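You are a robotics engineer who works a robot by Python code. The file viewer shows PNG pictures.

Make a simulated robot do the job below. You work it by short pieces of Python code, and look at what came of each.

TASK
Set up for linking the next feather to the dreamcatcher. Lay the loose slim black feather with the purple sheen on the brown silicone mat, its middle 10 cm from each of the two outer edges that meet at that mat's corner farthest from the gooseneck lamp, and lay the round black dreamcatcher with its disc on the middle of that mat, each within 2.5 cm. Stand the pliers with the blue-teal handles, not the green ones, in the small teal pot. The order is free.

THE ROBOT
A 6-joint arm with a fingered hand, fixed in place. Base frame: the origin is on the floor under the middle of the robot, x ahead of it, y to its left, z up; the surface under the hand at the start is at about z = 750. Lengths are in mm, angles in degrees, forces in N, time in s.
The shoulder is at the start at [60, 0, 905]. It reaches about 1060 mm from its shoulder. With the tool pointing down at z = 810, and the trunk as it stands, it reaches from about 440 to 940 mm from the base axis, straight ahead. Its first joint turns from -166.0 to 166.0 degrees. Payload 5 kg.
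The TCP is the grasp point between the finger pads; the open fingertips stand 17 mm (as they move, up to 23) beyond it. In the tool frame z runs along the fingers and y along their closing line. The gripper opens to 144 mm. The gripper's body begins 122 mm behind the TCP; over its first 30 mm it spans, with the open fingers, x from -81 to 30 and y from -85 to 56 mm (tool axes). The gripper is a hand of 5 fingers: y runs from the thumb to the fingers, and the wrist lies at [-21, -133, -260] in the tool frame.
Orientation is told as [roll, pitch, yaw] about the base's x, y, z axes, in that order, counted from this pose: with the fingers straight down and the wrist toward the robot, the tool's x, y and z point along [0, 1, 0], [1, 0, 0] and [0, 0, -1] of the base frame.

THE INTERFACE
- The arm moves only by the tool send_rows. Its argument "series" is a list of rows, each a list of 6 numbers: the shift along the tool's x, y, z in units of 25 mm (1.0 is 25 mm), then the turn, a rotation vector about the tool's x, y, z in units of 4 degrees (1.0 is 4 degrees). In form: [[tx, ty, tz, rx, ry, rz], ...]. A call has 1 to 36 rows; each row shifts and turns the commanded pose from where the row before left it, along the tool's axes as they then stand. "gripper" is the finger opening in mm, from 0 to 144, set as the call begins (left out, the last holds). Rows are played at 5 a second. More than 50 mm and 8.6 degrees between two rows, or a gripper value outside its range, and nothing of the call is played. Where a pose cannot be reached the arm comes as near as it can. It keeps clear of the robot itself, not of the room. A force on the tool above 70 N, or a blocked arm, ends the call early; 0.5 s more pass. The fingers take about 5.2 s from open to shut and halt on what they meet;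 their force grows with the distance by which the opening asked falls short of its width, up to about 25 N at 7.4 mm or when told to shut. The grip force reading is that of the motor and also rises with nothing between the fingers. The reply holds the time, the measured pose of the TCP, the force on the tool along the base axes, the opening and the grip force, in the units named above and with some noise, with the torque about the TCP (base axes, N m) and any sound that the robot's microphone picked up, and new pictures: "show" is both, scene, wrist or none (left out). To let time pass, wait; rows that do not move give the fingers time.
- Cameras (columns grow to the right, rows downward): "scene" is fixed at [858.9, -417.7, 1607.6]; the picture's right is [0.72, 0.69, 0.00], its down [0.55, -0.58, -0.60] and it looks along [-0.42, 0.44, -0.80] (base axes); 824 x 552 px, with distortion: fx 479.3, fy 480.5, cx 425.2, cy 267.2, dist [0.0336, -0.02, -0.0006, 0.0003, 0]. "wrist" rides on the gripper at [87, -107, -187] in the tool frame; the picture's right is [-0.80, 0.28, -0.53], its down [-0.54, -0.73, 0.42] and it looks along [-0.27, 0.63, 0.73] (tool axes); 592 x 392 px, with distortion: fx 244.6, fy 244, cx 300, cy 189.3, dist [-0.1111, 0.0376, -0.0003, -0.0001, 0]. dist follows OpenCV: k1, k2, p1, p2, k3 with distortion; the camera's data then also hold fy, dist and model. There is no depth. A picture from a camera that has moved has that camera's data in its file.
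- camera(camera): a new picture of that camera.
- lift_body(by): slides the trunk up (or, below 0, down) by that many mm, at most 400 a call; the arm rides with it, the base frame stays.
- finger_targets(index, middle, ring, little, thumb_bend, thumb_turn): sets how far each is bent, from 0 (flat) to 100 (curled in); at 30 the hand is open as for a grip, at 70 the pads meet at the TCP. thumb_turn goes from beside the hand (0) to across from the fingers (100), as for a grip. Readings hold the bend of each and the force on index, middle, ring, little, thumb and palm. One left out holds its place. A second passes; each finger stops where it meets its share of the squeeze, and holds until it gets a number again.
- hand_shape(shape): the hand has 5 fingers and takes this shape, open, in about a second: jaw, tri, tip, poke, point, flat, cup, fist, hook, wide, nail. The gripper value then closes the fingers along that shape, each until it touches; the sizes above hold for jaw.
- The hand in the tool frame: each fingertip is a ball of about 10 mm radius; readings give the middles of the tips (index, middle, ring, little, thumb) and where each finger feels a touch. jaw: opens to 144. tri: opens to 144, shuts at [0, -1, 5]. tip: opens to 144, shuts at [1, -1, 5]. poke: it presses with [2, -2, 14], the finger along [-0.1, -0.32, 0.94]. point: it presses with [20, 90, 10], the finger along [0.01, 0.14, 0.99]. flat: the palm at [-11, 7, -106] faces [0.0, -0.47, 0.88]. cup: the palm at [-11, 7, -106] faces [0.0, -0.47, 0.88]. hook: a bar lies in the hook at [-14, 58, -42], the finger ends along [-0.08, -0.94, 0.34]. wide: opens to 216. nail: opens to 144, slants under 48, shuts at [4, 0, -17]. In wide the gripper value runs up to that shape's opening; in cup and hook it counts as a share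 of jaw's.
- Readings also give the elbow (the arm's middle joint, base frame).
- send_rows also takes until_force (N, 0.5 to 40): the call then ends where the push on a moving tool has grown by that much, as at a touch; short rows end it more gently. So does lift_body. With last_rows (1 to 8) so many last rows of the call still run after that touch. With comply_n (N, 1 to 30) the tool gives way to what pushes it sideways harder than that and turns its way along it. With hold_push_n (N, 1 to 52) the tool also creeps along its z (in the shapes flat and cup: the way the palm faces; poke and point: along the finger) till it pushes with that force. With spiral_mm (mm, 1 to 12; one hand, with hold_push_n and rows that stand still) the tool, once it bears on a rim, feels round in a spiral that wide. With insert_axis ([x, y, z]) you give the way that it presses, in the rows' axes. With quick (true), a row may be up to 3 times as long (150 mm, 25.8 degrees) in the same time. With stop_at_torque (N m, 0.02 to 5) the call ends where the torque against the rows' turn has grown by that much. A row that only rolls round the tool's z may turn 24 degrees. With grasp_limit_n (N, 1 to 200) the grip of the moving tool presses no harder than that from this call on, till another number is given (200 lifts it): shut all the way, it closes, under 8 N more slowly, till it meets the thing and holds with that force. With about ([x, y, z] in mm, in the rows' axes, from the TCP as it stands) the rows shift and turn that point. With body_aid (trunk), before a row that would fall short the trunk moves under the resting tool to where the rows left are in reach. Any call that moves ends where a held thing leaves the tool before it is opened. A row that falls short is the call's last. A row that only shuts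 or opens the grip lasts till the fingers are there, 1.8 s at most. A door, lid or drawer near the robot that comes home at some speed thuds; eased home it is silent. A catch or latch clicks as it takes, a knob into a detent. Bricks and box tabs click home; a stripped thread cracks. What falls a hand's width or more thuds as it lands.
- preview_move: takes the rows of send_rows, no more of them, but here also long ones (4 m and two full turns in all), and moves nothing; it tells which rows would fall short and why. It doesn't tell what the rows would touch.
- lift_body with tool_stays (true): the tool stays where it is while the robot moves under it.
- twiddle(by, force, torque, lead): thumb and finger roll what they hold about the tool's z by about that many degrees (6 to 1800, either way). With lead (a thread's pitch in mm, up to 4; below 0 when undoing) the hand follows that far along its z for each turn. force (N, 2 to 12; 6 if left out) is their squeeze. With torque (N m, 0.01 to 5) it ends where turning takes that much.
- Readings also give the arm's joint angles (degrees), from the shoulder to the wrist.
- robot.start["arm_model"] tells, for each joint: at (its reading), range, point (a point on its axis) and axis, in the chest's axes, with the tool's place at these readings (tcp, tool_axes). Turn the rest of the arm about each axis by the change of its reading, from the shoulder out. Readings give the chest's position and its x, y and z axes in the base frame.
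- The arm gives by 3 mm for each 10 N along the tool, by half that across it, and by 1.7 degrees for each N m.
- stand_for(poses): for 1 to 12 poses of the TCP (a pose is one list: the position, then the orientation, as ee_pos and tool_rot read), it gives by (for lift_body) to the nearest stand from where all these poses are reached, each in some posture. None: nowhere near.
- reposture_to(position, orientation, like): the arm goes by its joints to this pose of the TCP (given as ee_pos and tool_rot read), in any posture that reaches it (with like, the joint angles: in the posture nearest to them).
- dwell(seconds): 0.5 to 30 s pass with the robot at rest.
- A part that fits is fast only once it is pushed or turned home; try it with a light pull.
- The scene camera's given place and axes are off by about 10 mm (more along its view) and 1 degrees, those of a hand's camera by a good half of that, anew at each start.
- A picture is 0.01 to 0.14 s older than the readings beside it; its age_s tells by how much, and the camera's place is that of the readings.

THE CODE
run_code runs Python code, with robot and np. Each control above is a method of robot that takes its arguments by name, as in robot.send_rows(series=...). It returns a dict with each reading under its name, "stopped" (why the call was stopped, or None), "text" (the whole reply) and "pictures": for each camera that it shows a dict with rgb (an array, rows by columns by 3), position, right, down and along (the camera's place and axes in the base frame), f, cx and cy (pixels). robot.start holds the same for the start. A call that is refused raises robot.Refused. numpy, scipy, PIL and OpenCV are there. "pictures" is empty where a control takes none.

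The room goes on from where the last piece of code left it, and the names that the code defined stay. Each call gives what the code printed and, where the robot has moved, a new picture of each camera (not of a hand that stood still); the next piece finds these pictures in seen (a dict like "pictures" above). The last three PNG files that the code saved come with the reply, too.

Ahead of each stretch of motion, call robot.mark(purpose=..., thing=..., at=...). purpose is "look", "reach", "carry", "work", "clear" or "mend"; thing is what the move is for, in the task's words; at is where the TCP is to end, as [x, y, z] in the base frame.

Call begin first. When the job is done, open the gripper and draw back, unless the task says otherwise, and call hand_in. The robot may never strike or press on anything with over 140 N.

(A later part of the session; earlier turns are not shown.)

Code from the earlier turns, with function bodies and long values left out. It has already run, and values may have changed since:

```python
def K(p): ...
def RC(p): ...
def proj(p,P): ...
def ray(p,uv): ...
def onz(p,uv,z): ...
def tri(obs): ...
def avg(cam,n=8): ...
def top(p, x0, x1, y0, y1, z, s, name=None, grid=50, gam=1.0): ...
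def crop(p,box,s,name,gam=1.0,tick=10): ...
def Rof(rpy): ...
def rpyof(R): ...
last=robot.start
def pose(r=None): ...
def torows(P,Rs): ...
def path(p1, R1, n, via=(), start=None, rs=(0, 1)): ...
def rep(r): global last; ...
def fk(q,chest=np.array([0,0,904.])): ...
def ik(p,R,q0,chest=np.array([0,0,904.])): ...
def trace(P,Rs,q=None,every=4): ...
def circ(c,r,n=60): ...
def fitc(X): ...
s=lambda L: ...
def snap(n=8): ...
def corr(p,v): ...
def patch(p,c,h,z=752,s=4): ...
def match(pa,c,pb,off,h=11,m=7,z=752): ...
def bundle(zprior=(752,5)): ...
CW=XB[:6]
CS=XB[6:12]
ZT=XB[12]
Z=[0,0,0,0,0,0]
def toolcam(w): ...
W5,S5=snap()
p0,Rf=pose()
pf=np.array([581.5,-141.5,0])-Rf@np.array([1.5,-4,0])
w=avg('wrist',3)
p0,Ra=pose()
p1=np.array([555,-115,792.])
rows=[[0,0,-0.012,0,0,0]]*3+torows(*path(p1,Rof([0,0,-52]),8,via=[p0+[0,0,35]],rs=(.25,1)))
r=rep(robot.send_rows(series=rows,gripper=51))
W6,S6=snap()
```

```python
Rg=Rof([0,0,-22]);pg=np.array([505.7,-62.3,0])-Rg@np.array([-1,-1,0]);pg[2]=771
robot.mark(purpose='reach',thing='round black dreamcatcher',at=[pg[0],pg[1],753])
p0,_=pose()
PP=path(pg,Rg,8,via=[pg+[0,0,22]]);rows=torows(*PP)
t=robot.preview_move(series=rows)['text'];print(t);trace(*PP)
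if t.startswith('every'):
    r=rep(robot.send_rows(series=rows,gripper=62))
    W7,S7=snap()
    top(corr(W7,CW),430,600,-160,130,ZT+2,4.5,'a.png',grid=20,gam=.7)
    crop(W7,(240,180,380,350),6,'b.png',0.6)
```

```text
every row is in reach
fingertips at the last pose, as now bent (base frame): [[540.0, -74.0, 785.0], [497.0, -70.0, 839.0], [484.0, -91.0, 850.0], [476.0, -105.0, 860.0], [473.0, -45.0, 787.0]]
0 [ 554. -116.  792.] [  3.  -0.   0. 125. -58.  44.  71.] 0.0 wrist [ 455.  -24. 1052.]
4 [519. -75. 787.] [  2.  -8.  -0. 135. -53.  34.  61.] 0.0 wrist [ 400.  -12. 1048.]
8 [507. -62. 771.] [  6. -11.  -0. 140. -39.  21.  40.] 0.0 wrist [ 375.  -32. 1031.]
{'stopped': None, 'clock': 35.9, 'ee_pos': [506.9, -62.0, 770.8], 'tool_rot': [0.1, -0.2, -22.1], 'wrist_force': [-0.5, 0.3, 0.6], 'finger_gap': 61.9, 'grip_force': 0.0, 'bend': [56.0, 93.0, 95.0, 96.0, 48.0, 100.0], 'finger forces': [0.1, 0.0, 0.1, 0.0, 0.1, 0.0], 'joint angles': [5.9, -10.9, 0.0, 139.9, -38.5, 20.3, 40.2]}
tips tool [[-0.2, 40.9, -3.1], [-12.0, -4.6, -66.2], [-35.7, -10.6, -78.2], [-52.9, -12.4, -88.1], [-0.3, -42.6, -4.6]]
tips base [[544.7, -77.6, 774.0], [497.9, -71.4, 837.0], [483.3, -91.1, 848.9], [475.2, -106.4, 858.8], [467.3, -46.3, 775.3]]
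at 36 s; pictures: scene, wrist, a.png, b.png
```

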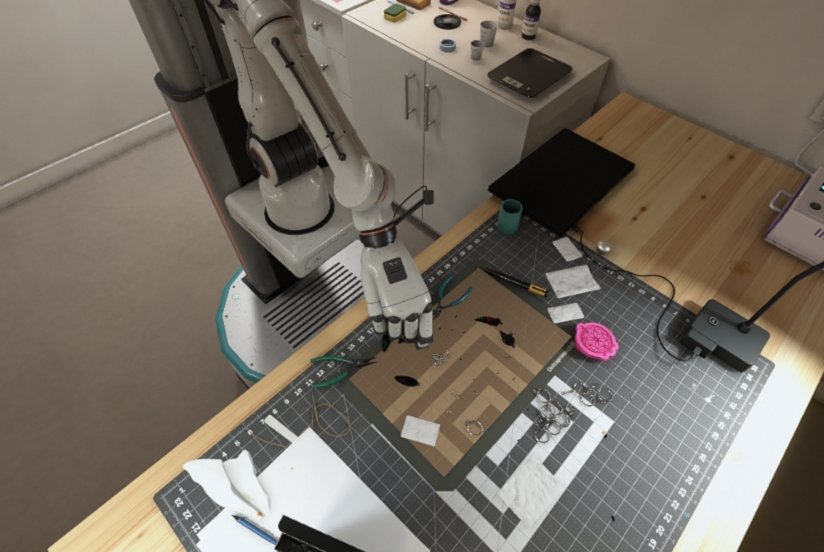

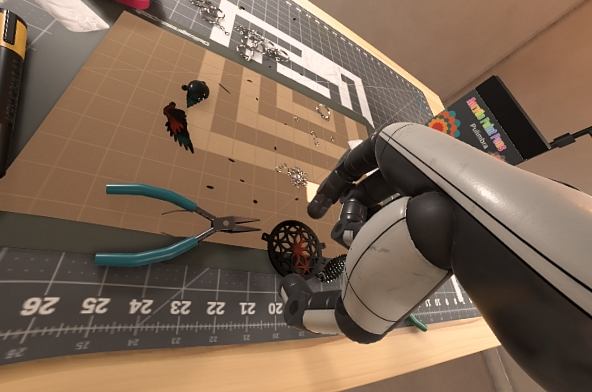

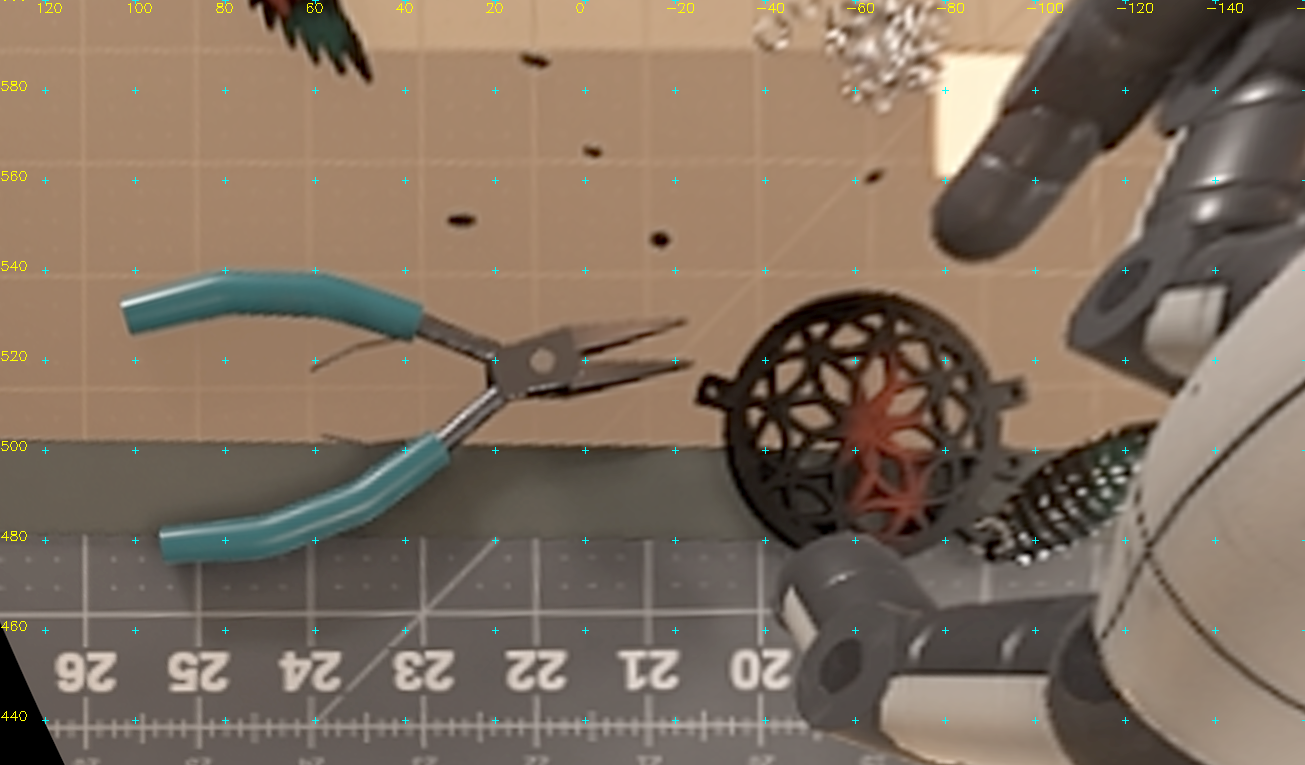

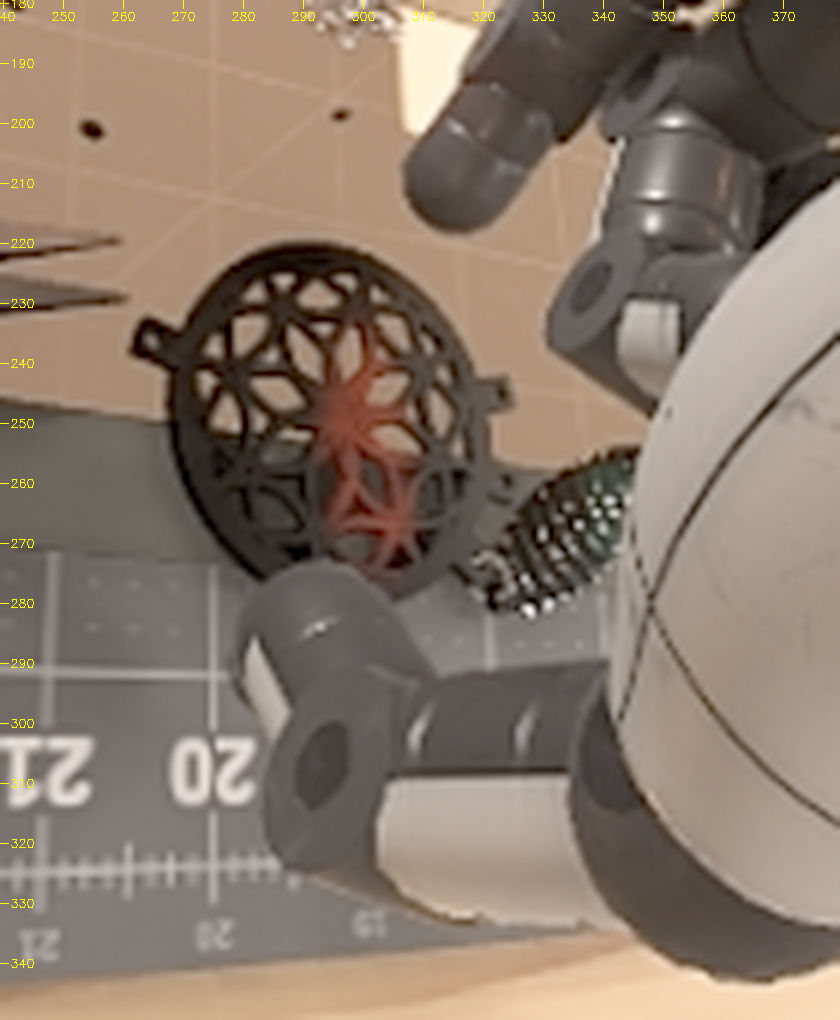

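```python
r=rep(robot.send_rows(series=[[0,-0.01,0.12,0,0,0]]*3+[[0,0,0.06,0,0,0]]*8,gripper=57,until_force=3));print(r.get('touch'))
W8,S8=snap();crop(W8,(240,180,380,350),6,'b.png',0.6)
im=top(toolcam(W8),-50,50,-60,60,ZT+2-last['ee_pos'][2],8,'a.png',grid=10,gam=.7)
```

```text
{'stopped': "stopped in row 10: the force on the tool changed by as much as was asked; the commanded pose now lies on the row's line, as far along as the tool got", 'clock': 38.3, 'ee_pos': [507.1, -60.3, 758.1], 'tool_rot': [0.1, -0.3, -22.1], 'wrist_force': [0.2, -1.3, 2.2], 'finger_gap': 57.2, 'grip_force': 0.1, 'bend': [60.0, 93.0, 95.0, 96.0, 48.0, 100.0], 'finger forces': [2.3, 0.0, 0.0, 0.0, 0.0, 0.0], 'joint angles': [5.6, -9.3, 0.0, 140.8, -43.4, 18.1, 46.6]}
tips tool [[0.4, 37.7, -8.2], [-12.0, -4.6, -66.2], [-35.1, -10.6, -78.9], [-52.9, -12.4, -88.1], [0.7, -39.7, -9.4]]
tips base [[542.1, -74.1, 766.5], [498.0, -69.7, 824.3], [483.6, -88.8, 836.9], [475.2, -104.6, 846.0], [470.5, -44.7, 767.3]]
[[5.2, 36.7, 4.2], None, None, None, None]
at 38 s; pictures: scene, wrist, b.png, a.png
```

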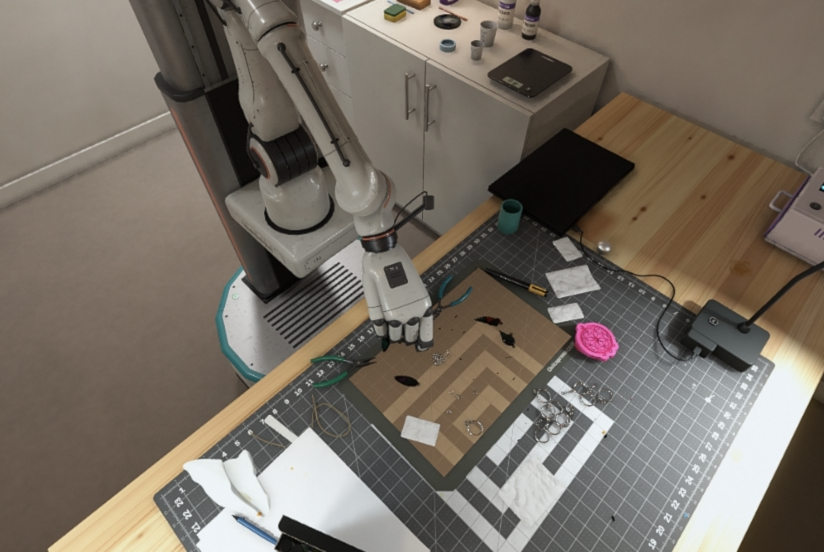

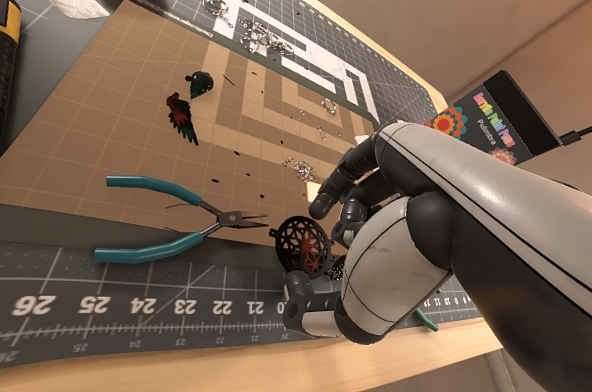

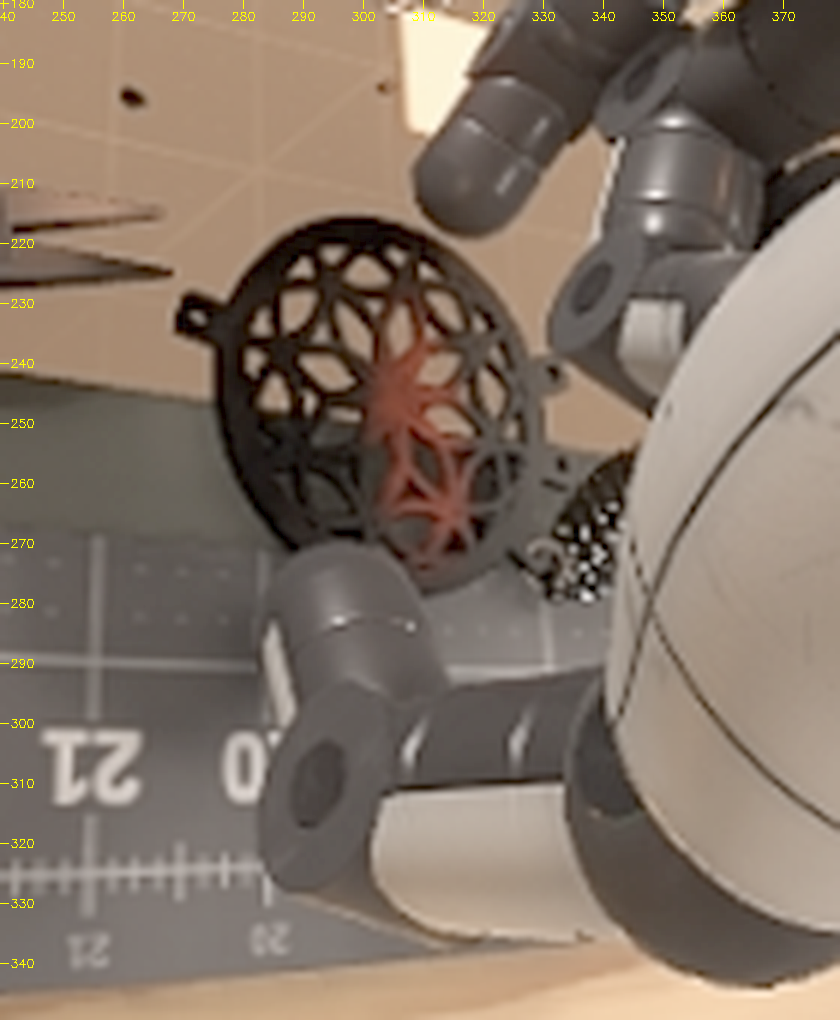

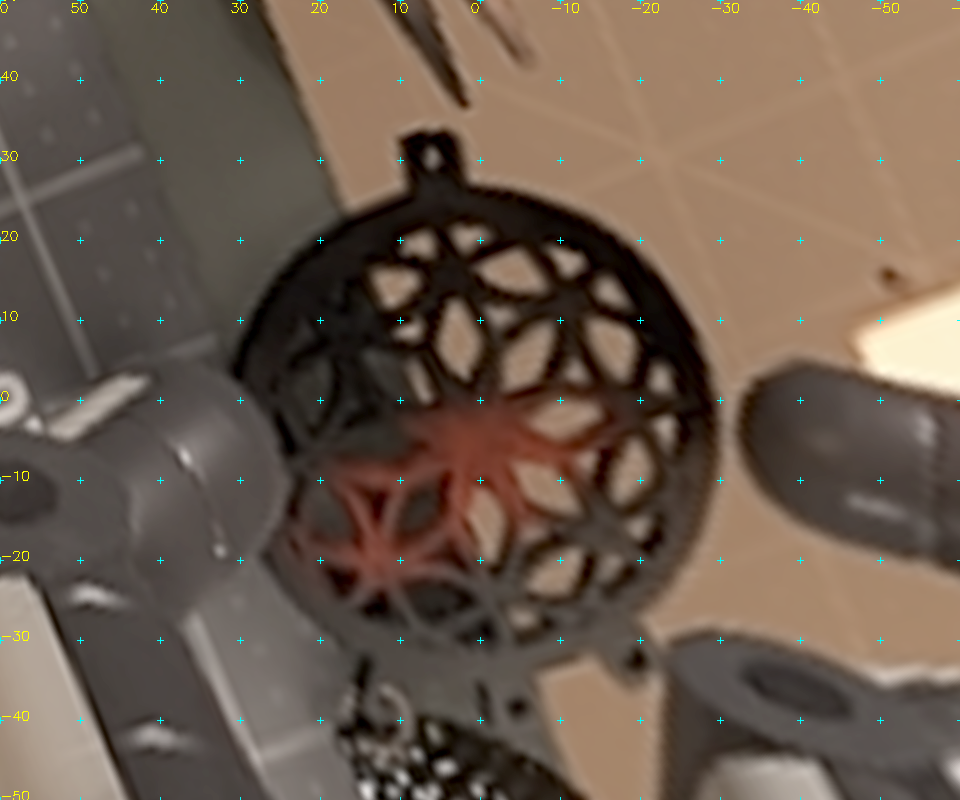

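```python
r=rep(robot.send_rows(series=[[-0.03,0,0.02,0,0,0]]*2+[[0,0,0.05,0,0,0]]*7,gripper=52,until_force=3));print(r.get('touch'))
W9,S9=snap();crop(W9,(240,180,380,350),6,'b.png',0.6)
im=top(toolcam(W9),-50,50,-60,60,ZT+1-last['ee_pos'][2],8,'a.png',grid=10,gam=.7)
```

```text
{'stopped': "stopped in row 6: the force on the tool changed by as much as was asked; the commanded pose now lies on the row's line, as far along as the tool got", 'clock': 40.6, 'ee_pos': [506.5, -61.4, 755.7], 'tool_rot': [0.1, -0.2, -22.1], 'wrist_force': [0.1, -0.1, -0.5], 'finger_gap': 53.3, 'grip_force': 4.8, 'bend': [63.0, 99.0, 100.0, 100.0, 48.0, 100.0], 'finger forces': [2.5, 0.1, 0.0, 0.0, 2.2, 0.0], 'joint angles': [5.9, -9.0, 0.0, 141.0, -43.8, 17.5, 47.2]}
tips tool [[1.3, 35.1, -10.4], [-12.2, -3.9, -79.9], [-35.0, -6.9, -90.8], [-52.1, -8.5, -98.4], [1.5, -36.4, -12.6]]
tips base [[539.5, -73.4, 766.2], [498.0, -71.3, 835.6], [486.6, -91.3, 846.4], [478.6, -106.5, 854.0], [473.3, -46.3, 768.2]]
[[-3.5, 30.9, -1.2], None, None, None, [-3.7, -30.4, -1.3]]
at 41 s; pictures: scene, wrist, b.png, a.png
```

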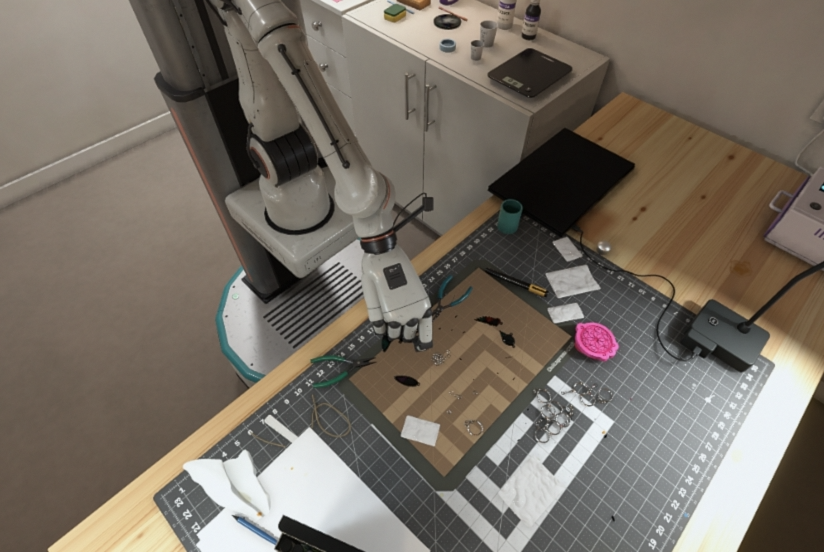

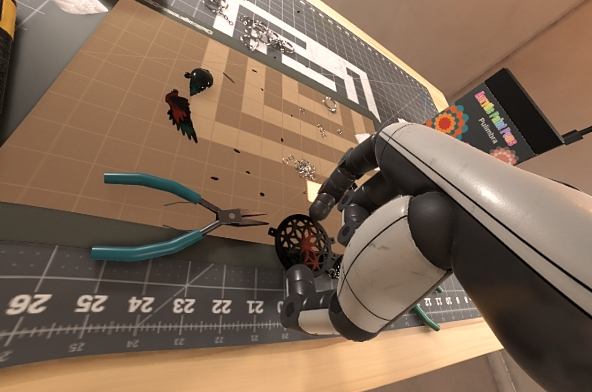

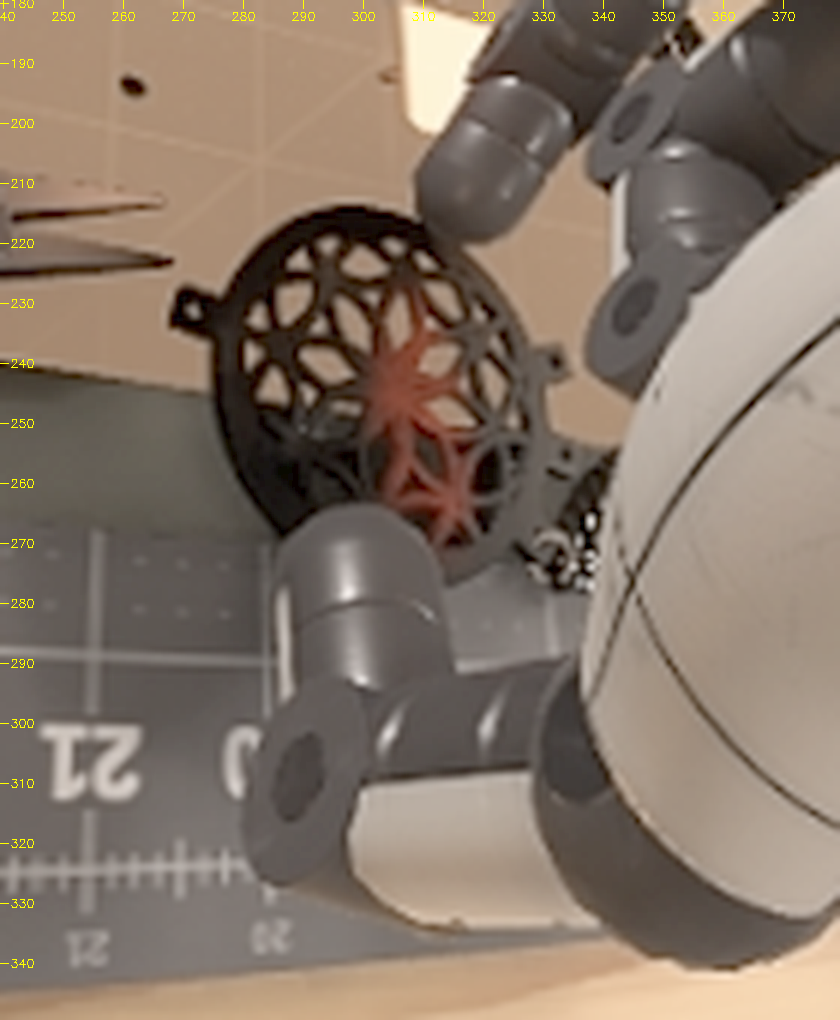

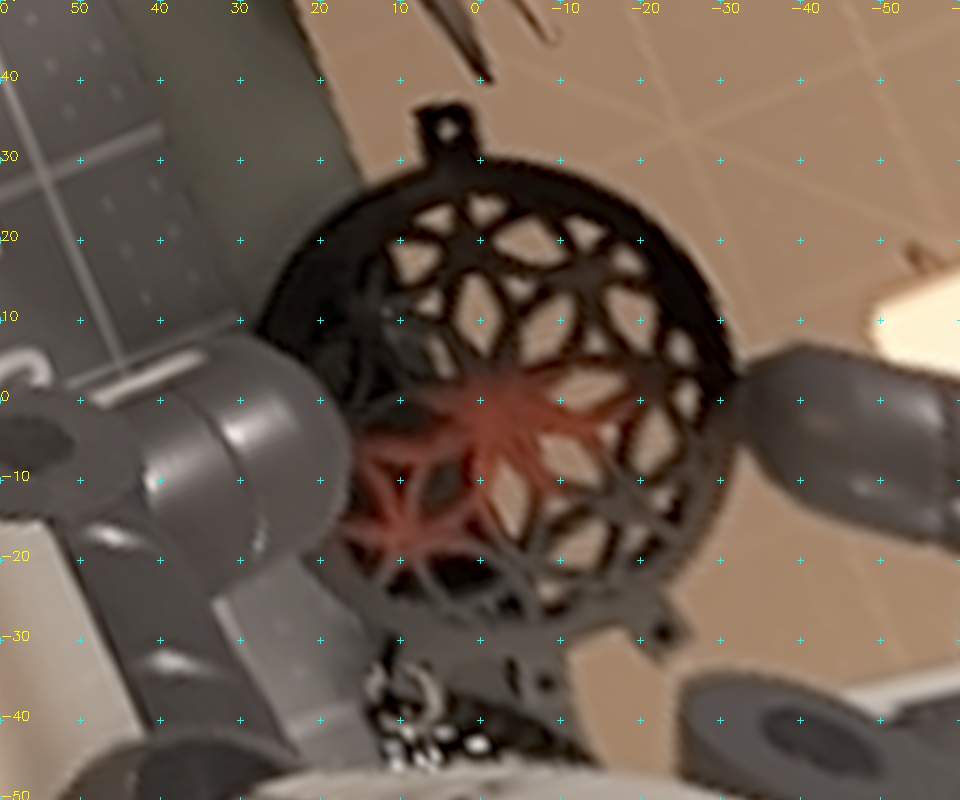

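```python
r=rep(robot.send_rows(series=[Z]*3,hold_push_n=3));print(r.get('touch'))
r=rep(robot.send_rows(series=[Z]*3,gripper=46,grasp_limit_n=5,hold_push_n=3));print(r.get('touch'))
w=avg('wrist',4);crop(w,(240,180,380,350),6,'b.png',0.6)
```

```text
{'stopped': None, 'clock': 41.9, 'ee_pos': [504.9, -62.4, 754.7], 'tool_rot': [0.3, -0.4, -22.2], 'wrist_force': [-0.8, -0.7, 3.0], 'finger_gap': 52.6, 'grip_force': 2.4, 'bend': [63.0, 98.0, 100.0, 100.0, 48.0, 100.0], 'finger forces': [4.7, 0.0, 0.0, 0.1, 1.7, 0.0], 'joint angles': [5.9, -8.9, 0.0, 141.2, -44.9, 17.2, 48.5]}
tips tool [[1.3, 35.1, -10.4], [-11.9, -4.4, -78.8], [-35.2, -6.5, -90.0], [-51.9, -11.1, -96.7], [1.4, -35.6, -13.9]]
tips base [[537.8, -74.5, 765.4], [495.7, -71.9, 833.4], [484.8, -92.7, 844.5], [474.2, -106.5, 851.0], [472.4, -47.7, 768.4]]
[[2.6, 31.3, -1.7], None, None, None, [-4.4, -29.4, -2.3]]
{'stopped': None, 'clock': 42.9, 'ee_pos': [506.6, -61.8, 753.4], 'tool_rot': [0.4, -0.4, -22.2], 'wrist_force': [-0.9, -1.4, 2.8], 'finger_gap': 51.8, 'grip_force': 5.5, 'bend': [63.0, 99.0, 100.0, 100.0, 47.0, 100.0], 'finger forces': [6.7, 0.1, 0.0, 0.1, 4.1, 0.0], 'joint angles': [5.9, -8.8, 0.0, 141.2, -45.1, 17.1, 48.8]}
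tips tool [[0.7, 34.0, -12.2], [-12.3, -4.1, -80.1], [-35.2, -6.7, -90.1], [-51.4, -9.3, -97.8], [1.4, -35.6, -13.9]]
tips base [[538.2, -74.0, 765.8], [497.4, -71.9, 833.4], [486.3, -92.2, 843.2], [477.7, -106.2, 850.8], [474.0, -47.1, 767.1]]
[[0.3, 31.4, -2.1], None, None, None, [-4.6, -29.5, -3.5]]
at 43 s; pictures: scene, wrist, b.png
```

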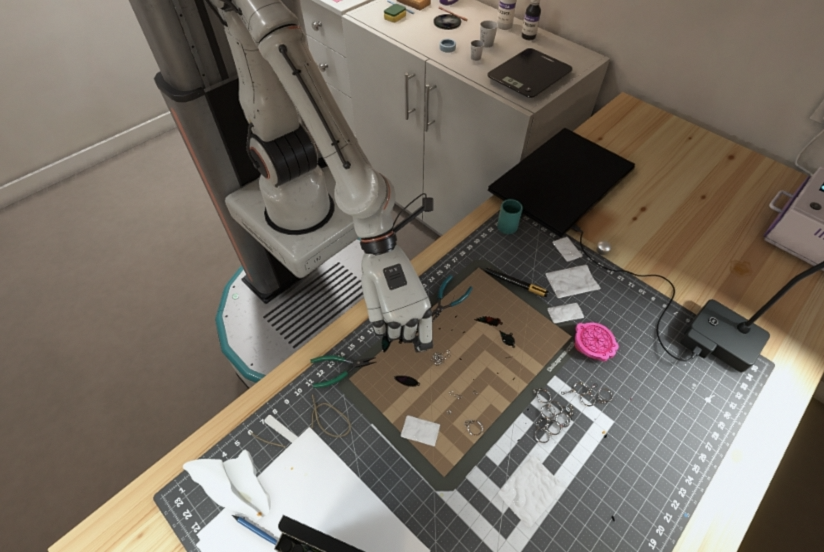

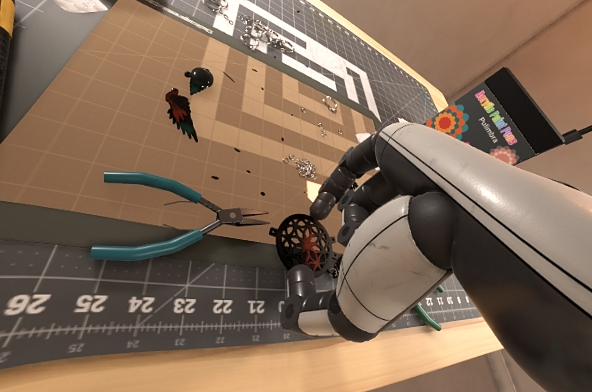

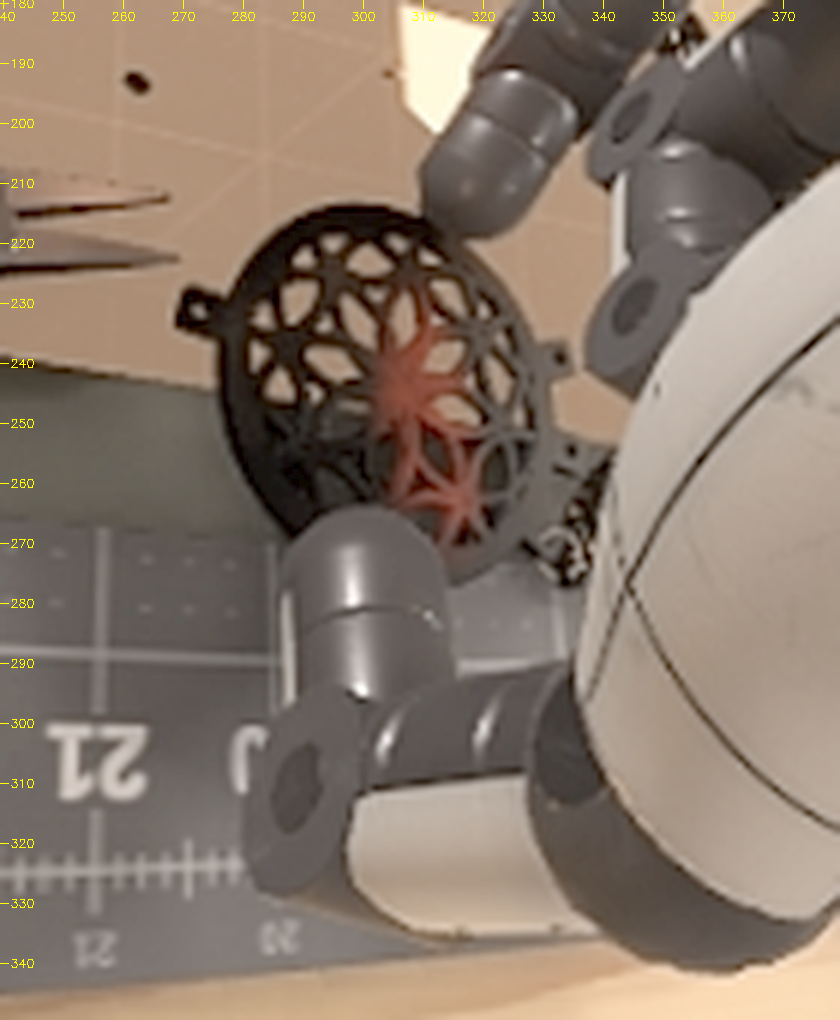

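```python
robot.mark(purpose='carry',thing='round black dreamcatcher',at=[628,-25,754])
r=rep(robot.send_rows(series=[[0,0,-0.1,0,0,0],[0,0.02,-0.18,0,0,0],[0,0.06,-0.18,0,0,0],[0.02,0.1,-0.1,0,0,0]]));print(r.get('touch'))
w=avg('wrist',4);crop(w,(240,180,380,350),6,'b.png',0.6)
s=avg('scene',4);crop(s,(360,290,480,400),8,'a.png',0.6)
```

```text
{'stopped': None, 'clock': 44.4, 'ee_pos': [510.4, -62.9, 767.7], 'tool_rot': [0.2, -0.2, -22.2], 'wrist_force': [0.3, 0.1, -0.1], 'finger_gap': 52.3, 'grip_force': 5.2, 'bend': [63.0, 99.0, 100.0, 100.0, 47.0, 100.0], 'finger forces': [3.1, 0.0, 0.0, 0.0, 3.1, 0.1], 'joint angles': [6.0, -9.7, 0.0, 139.7, -39.7, 19.4, 41.8]}
tips tool [[1.5, 36.0, -11.9], [-12.3, -4.1, -80.1], [-34.7, -6.1, -90.7], [-51.4, -9.3, -97.8], [1.4, -35.5, -15.0]]
tips base [[544.2, -75.1, 779.7], [501.6, -72.9, 847.7], [491.2, -92.9, 858.3], [481.9, -107.2, 865.3], [478.0, -48.2, 782.6]]
[[-3.5, 31.2, -1.2], None, None, None, [-5.2, -28.2, -2.7]]
at 44 s; pictures: scene, wrist, b.png, a.png
```

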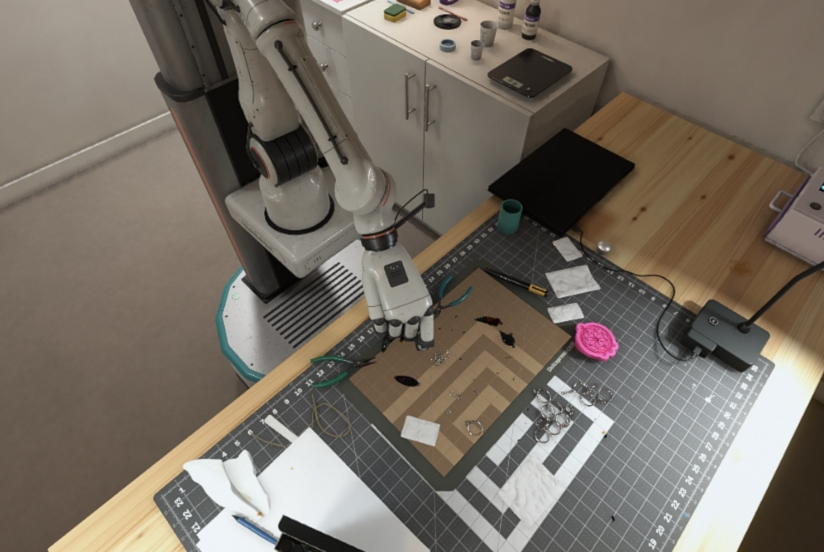

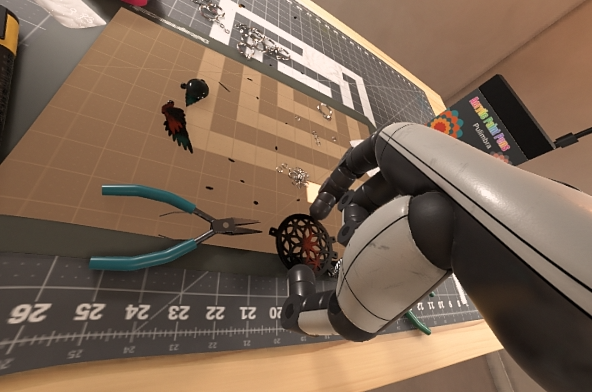

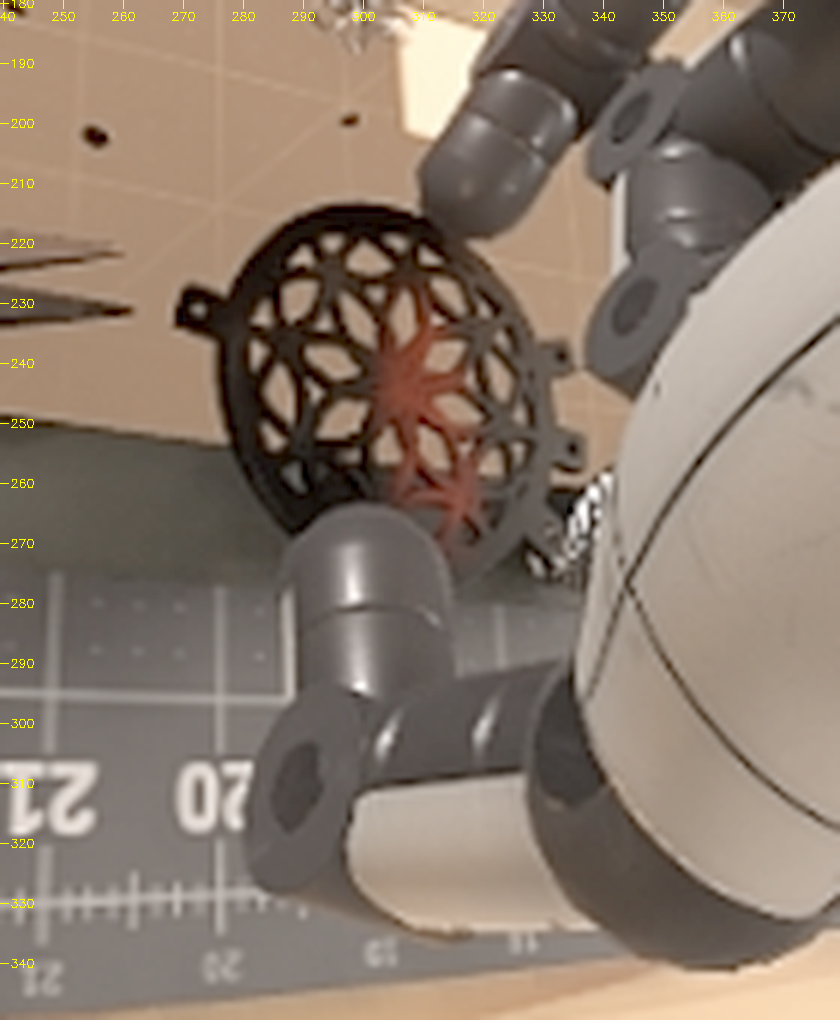

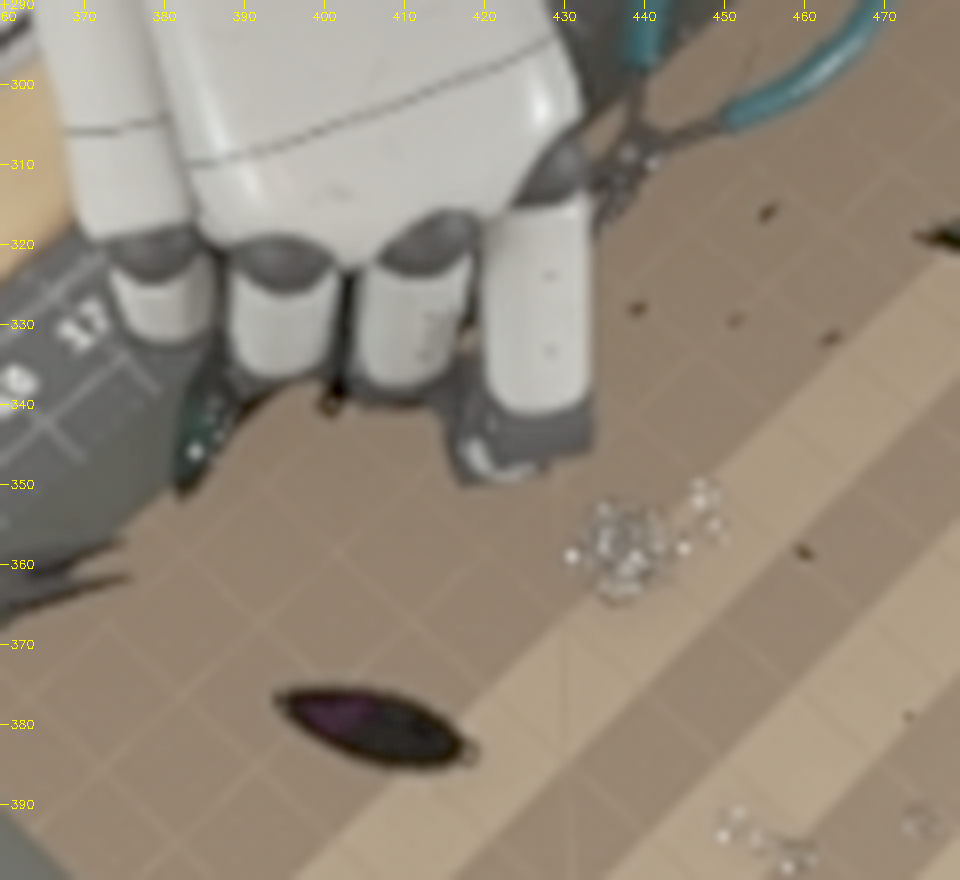

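```python
p0,_=pose();Rf=Rof([0.3,-0.2,-72]);pf=np.array([632.5,-22.5,0])-Rf@np.array([-2.5,1,0]);pf[2]=758
robot.mark(purpose='carry',thing='round black dreamcatcher',at=[pf[0],pf[1],754])
PP=path(pf,Rf,22,via=[[555,-42,774],[600,-22,774],[pf[0],pf[1],774]],rs=(0,.8));rows=torows(*PP)
t=robot.preview_move(series=rows)['text'];print(t)
if t.startswith('every'):
    r=rep(robot.send_rows(series=rows));print(r.get('touch'))
    W10,S10=snap(4)
    top(corr(W10,CW),500,720,-140,110,ZT+2,4.5,'a.png',grid=20,gam=.7)
    top(corr(S10,CS),500,720,-140,110,ZT+2,4.5,'b.png',grid=20,gam=.7)
```

```text
every row is in reach
fingertips at the last pose, as now bent (base frame): [[646.0, -55.0, 768.0], [621.0, -21.0, 836.0], [598.0, -25.0, 847.0], [582.0, -28.0, 854.0], [624.0, 14.0, 771.0]]
{'stopped': None, 'clock': 49.6, 'ee_pos': [634.3, -20.3, 757.1], 'tool_rot': [0.3, -0.1, -71.4], 'wrist_force': [0.2, -0.6, -0.6], 'finger_gap': 52.3, 'grip_force': 5.0, 'bend': [63.0, 100.0, 100.0, 100.0, 48.0, 100.0], 'finger forces': [3.1, 0.0, 0.0, 0.1, 3.0, 0.1], 'joint angles': [-11.0, 20.5, 0.0, 104.8, -63.5, 68.1, 89.7]}
tips tool [[1.5, 36.0, -11.9], [-11.4, -3.7, -80.2], [-34.7, -6.1, -90.7], [-51.4, -9.3, -97.8], [3.0, -35.9, -15.0]]
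tips base [[647.1, -53.9, 769.1], [621.9, -20.4, 837.2], [599.0, -25.6, 847.6], [582.1, -27.9, 854.6], [625.6, 14.7, 772.1]]
[[-3.5, 31.7, -1.9], None, None, None, [-4.4, -28.5, -2.5]]
at 50 s; pictures: scene, wrist, a.png, b.png
```

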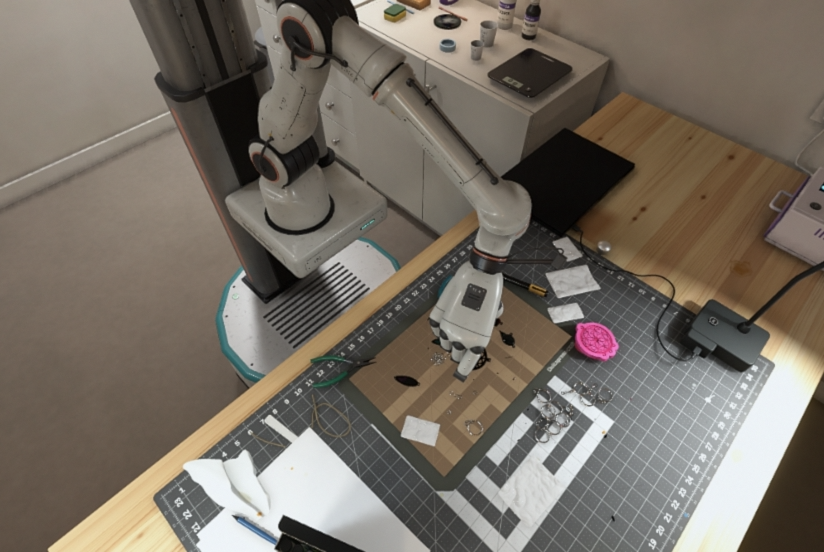

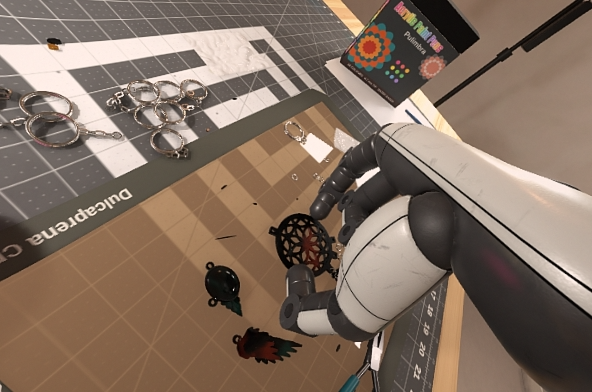

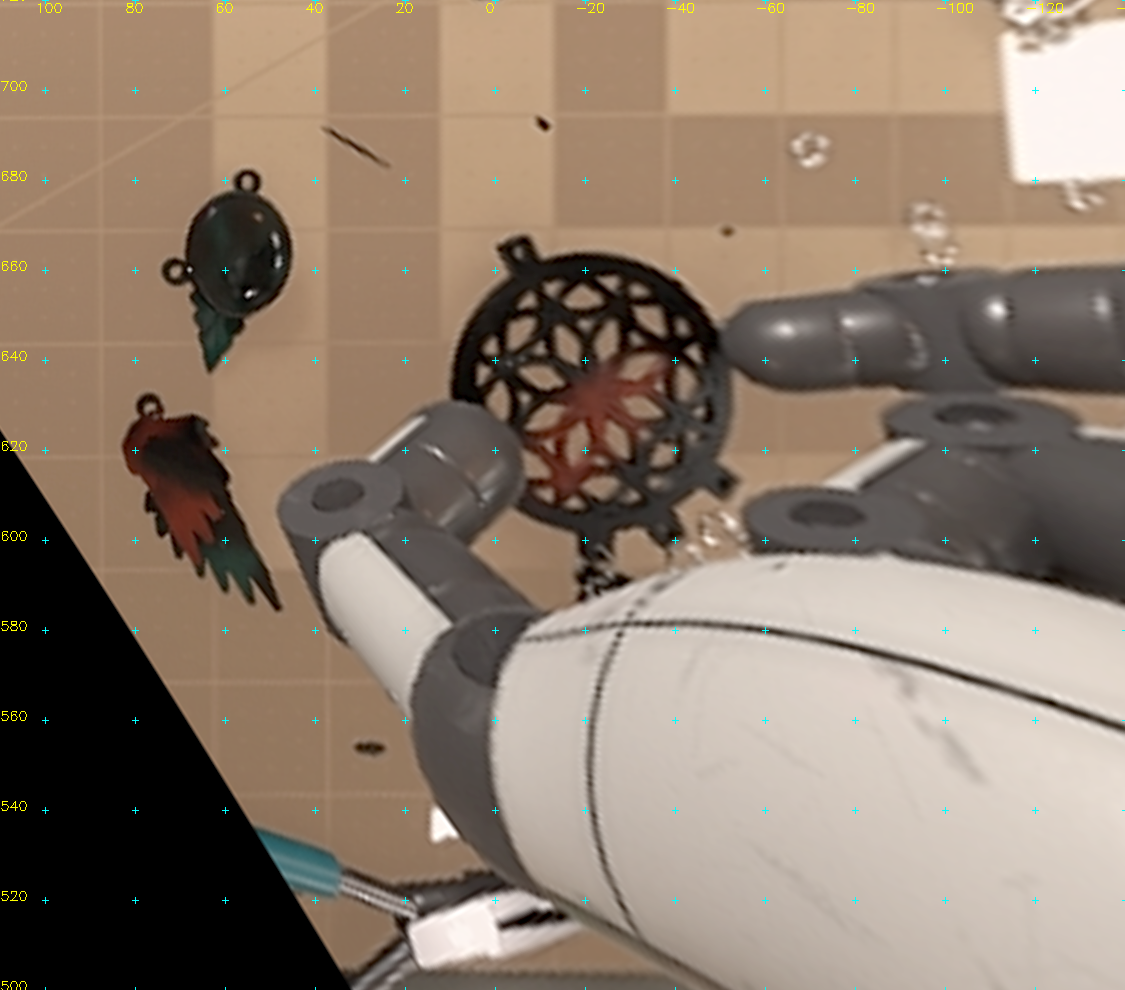

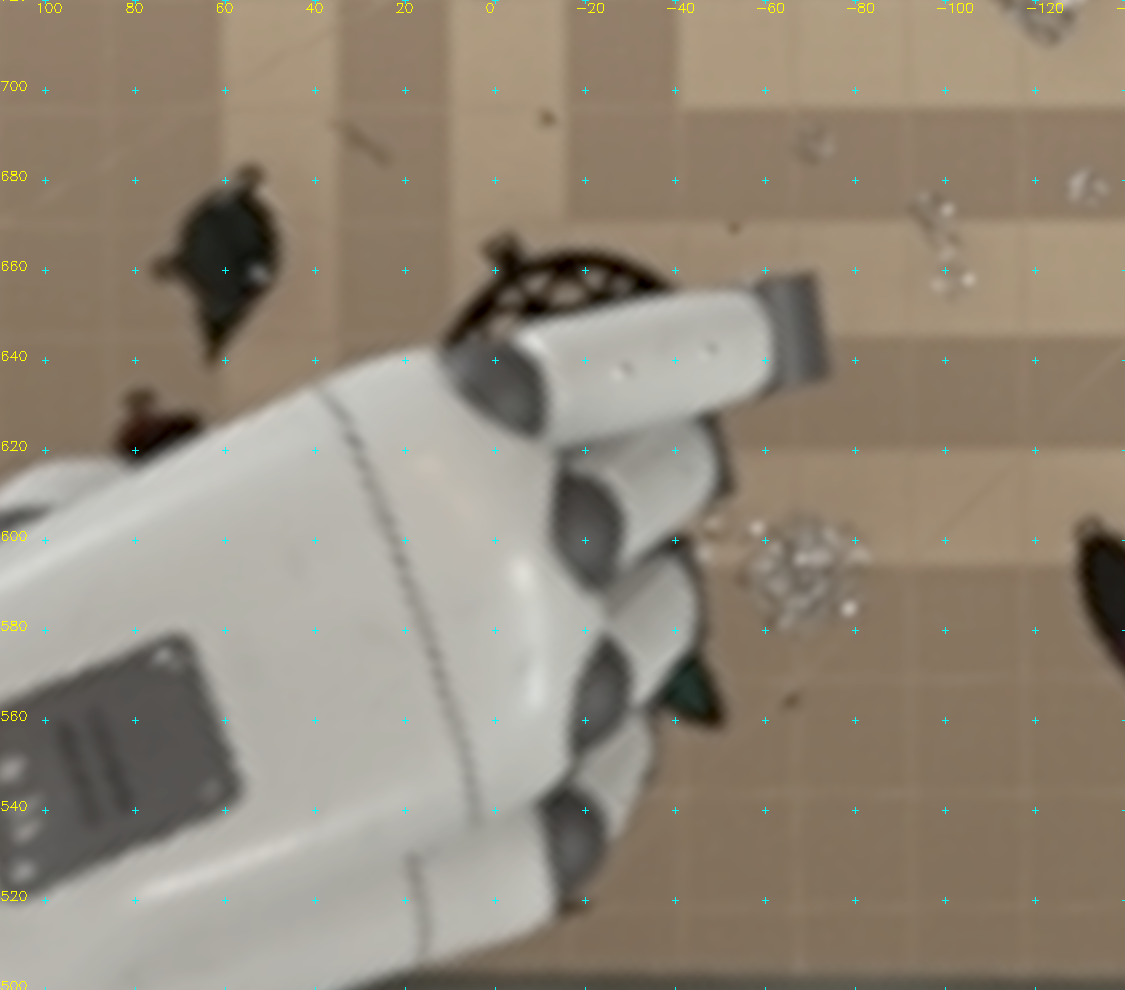

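```python
r=rep(robot.send_rows(series=[[0,0,0.05,0,0,0]]*2,until_force=2))
p0,Ra=pose()
robot.mark(purpose='clear',thing='round black dreamcatcher',at=(p0+[0,0,30]).tolist())
r=rep(robot.send_rows(series=[[0,0,-d/25,0,0,0] for d in (0.8,1.2,1.8,3,6,9,8)],gripper=62))
W11,S11=snap(8)
top(corr(W11,CW),500,720,-140,110,ZT+2,4.5,'a.png',grid=20,gam=.7)
crop(W7,(85,170,275,280),7,'b.png',0.8)
```

```text
{'stopped': None, 'clock': 50.3, 'ee_pos': [633.6, -19.7, 754.1], 'tool_rot': [0.3, -0.1, -71.5], 'wrist_force': [0.2, 0.7, 0.3], 'finger_gap': 52.3, 'grip_force': 5.2, 'bend': [63.0, 100.0, 100.0, 100.0, 48.0, 100.0], 'finger forces': [3.1, 0.0, 0.0, 0.1, 3.1, 0.0], 'joint angles': [-11.0, 20.7, 0.0, 104.9, -63.6, 67.9, 90.1]}
tips tool [[1.5, 36.0, -11.9], [-11.4, -3.7, -80.2], [-34.7, -6.1, -90.7], [-51.4, -9.3, -97.8], [3.0, -35.9, -15.0]]
tips base [[646.4, -53.4, 766.1], [621.2, -19.8, 834.2], [598.3, -24.9, 844.6], [581.4, -27.2, 851.6], [625.0, 15.3, 769.1]]
{'stopped': None, 'clock': 53.1, 'ee_pos': [633.7, -19.9, 782.8], 'tool_rot': [0.2, 0.0, -71.5], 'wrist_force': [-0.1, 0.2, -0.8], 'finger_gap': 62.0, 'grip_force': 0.0, 'bend': [56.0, 94.0, 96.0, 98.0, 48.0, 100.0], 'finger forces': [0.0, 0.1, 0.0, 0.0, 0.1, 0.0], 'joint angles': [-11.1, 18.5, 0.0, 103.5, -63.0, 71.2, 85.9]}
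tips tool [[-0.3, 42.1, -4.1], [-12.0, -5.3, -68.8], [-35.1, -10.1, -81.1], [-51.5, -10.3, -91.2], [-0.3, -42.7, -4.7]]
tips base [[646.8, -59.9, 786.9], [620.4, -18.8, 851.6], [596.9, -21.5, 863.8], [581.3, -26.6, 873.8], [619.9, 20.5, 787.5]]
at 53 s; pictures: scene, wrist, a.png, b.png
```

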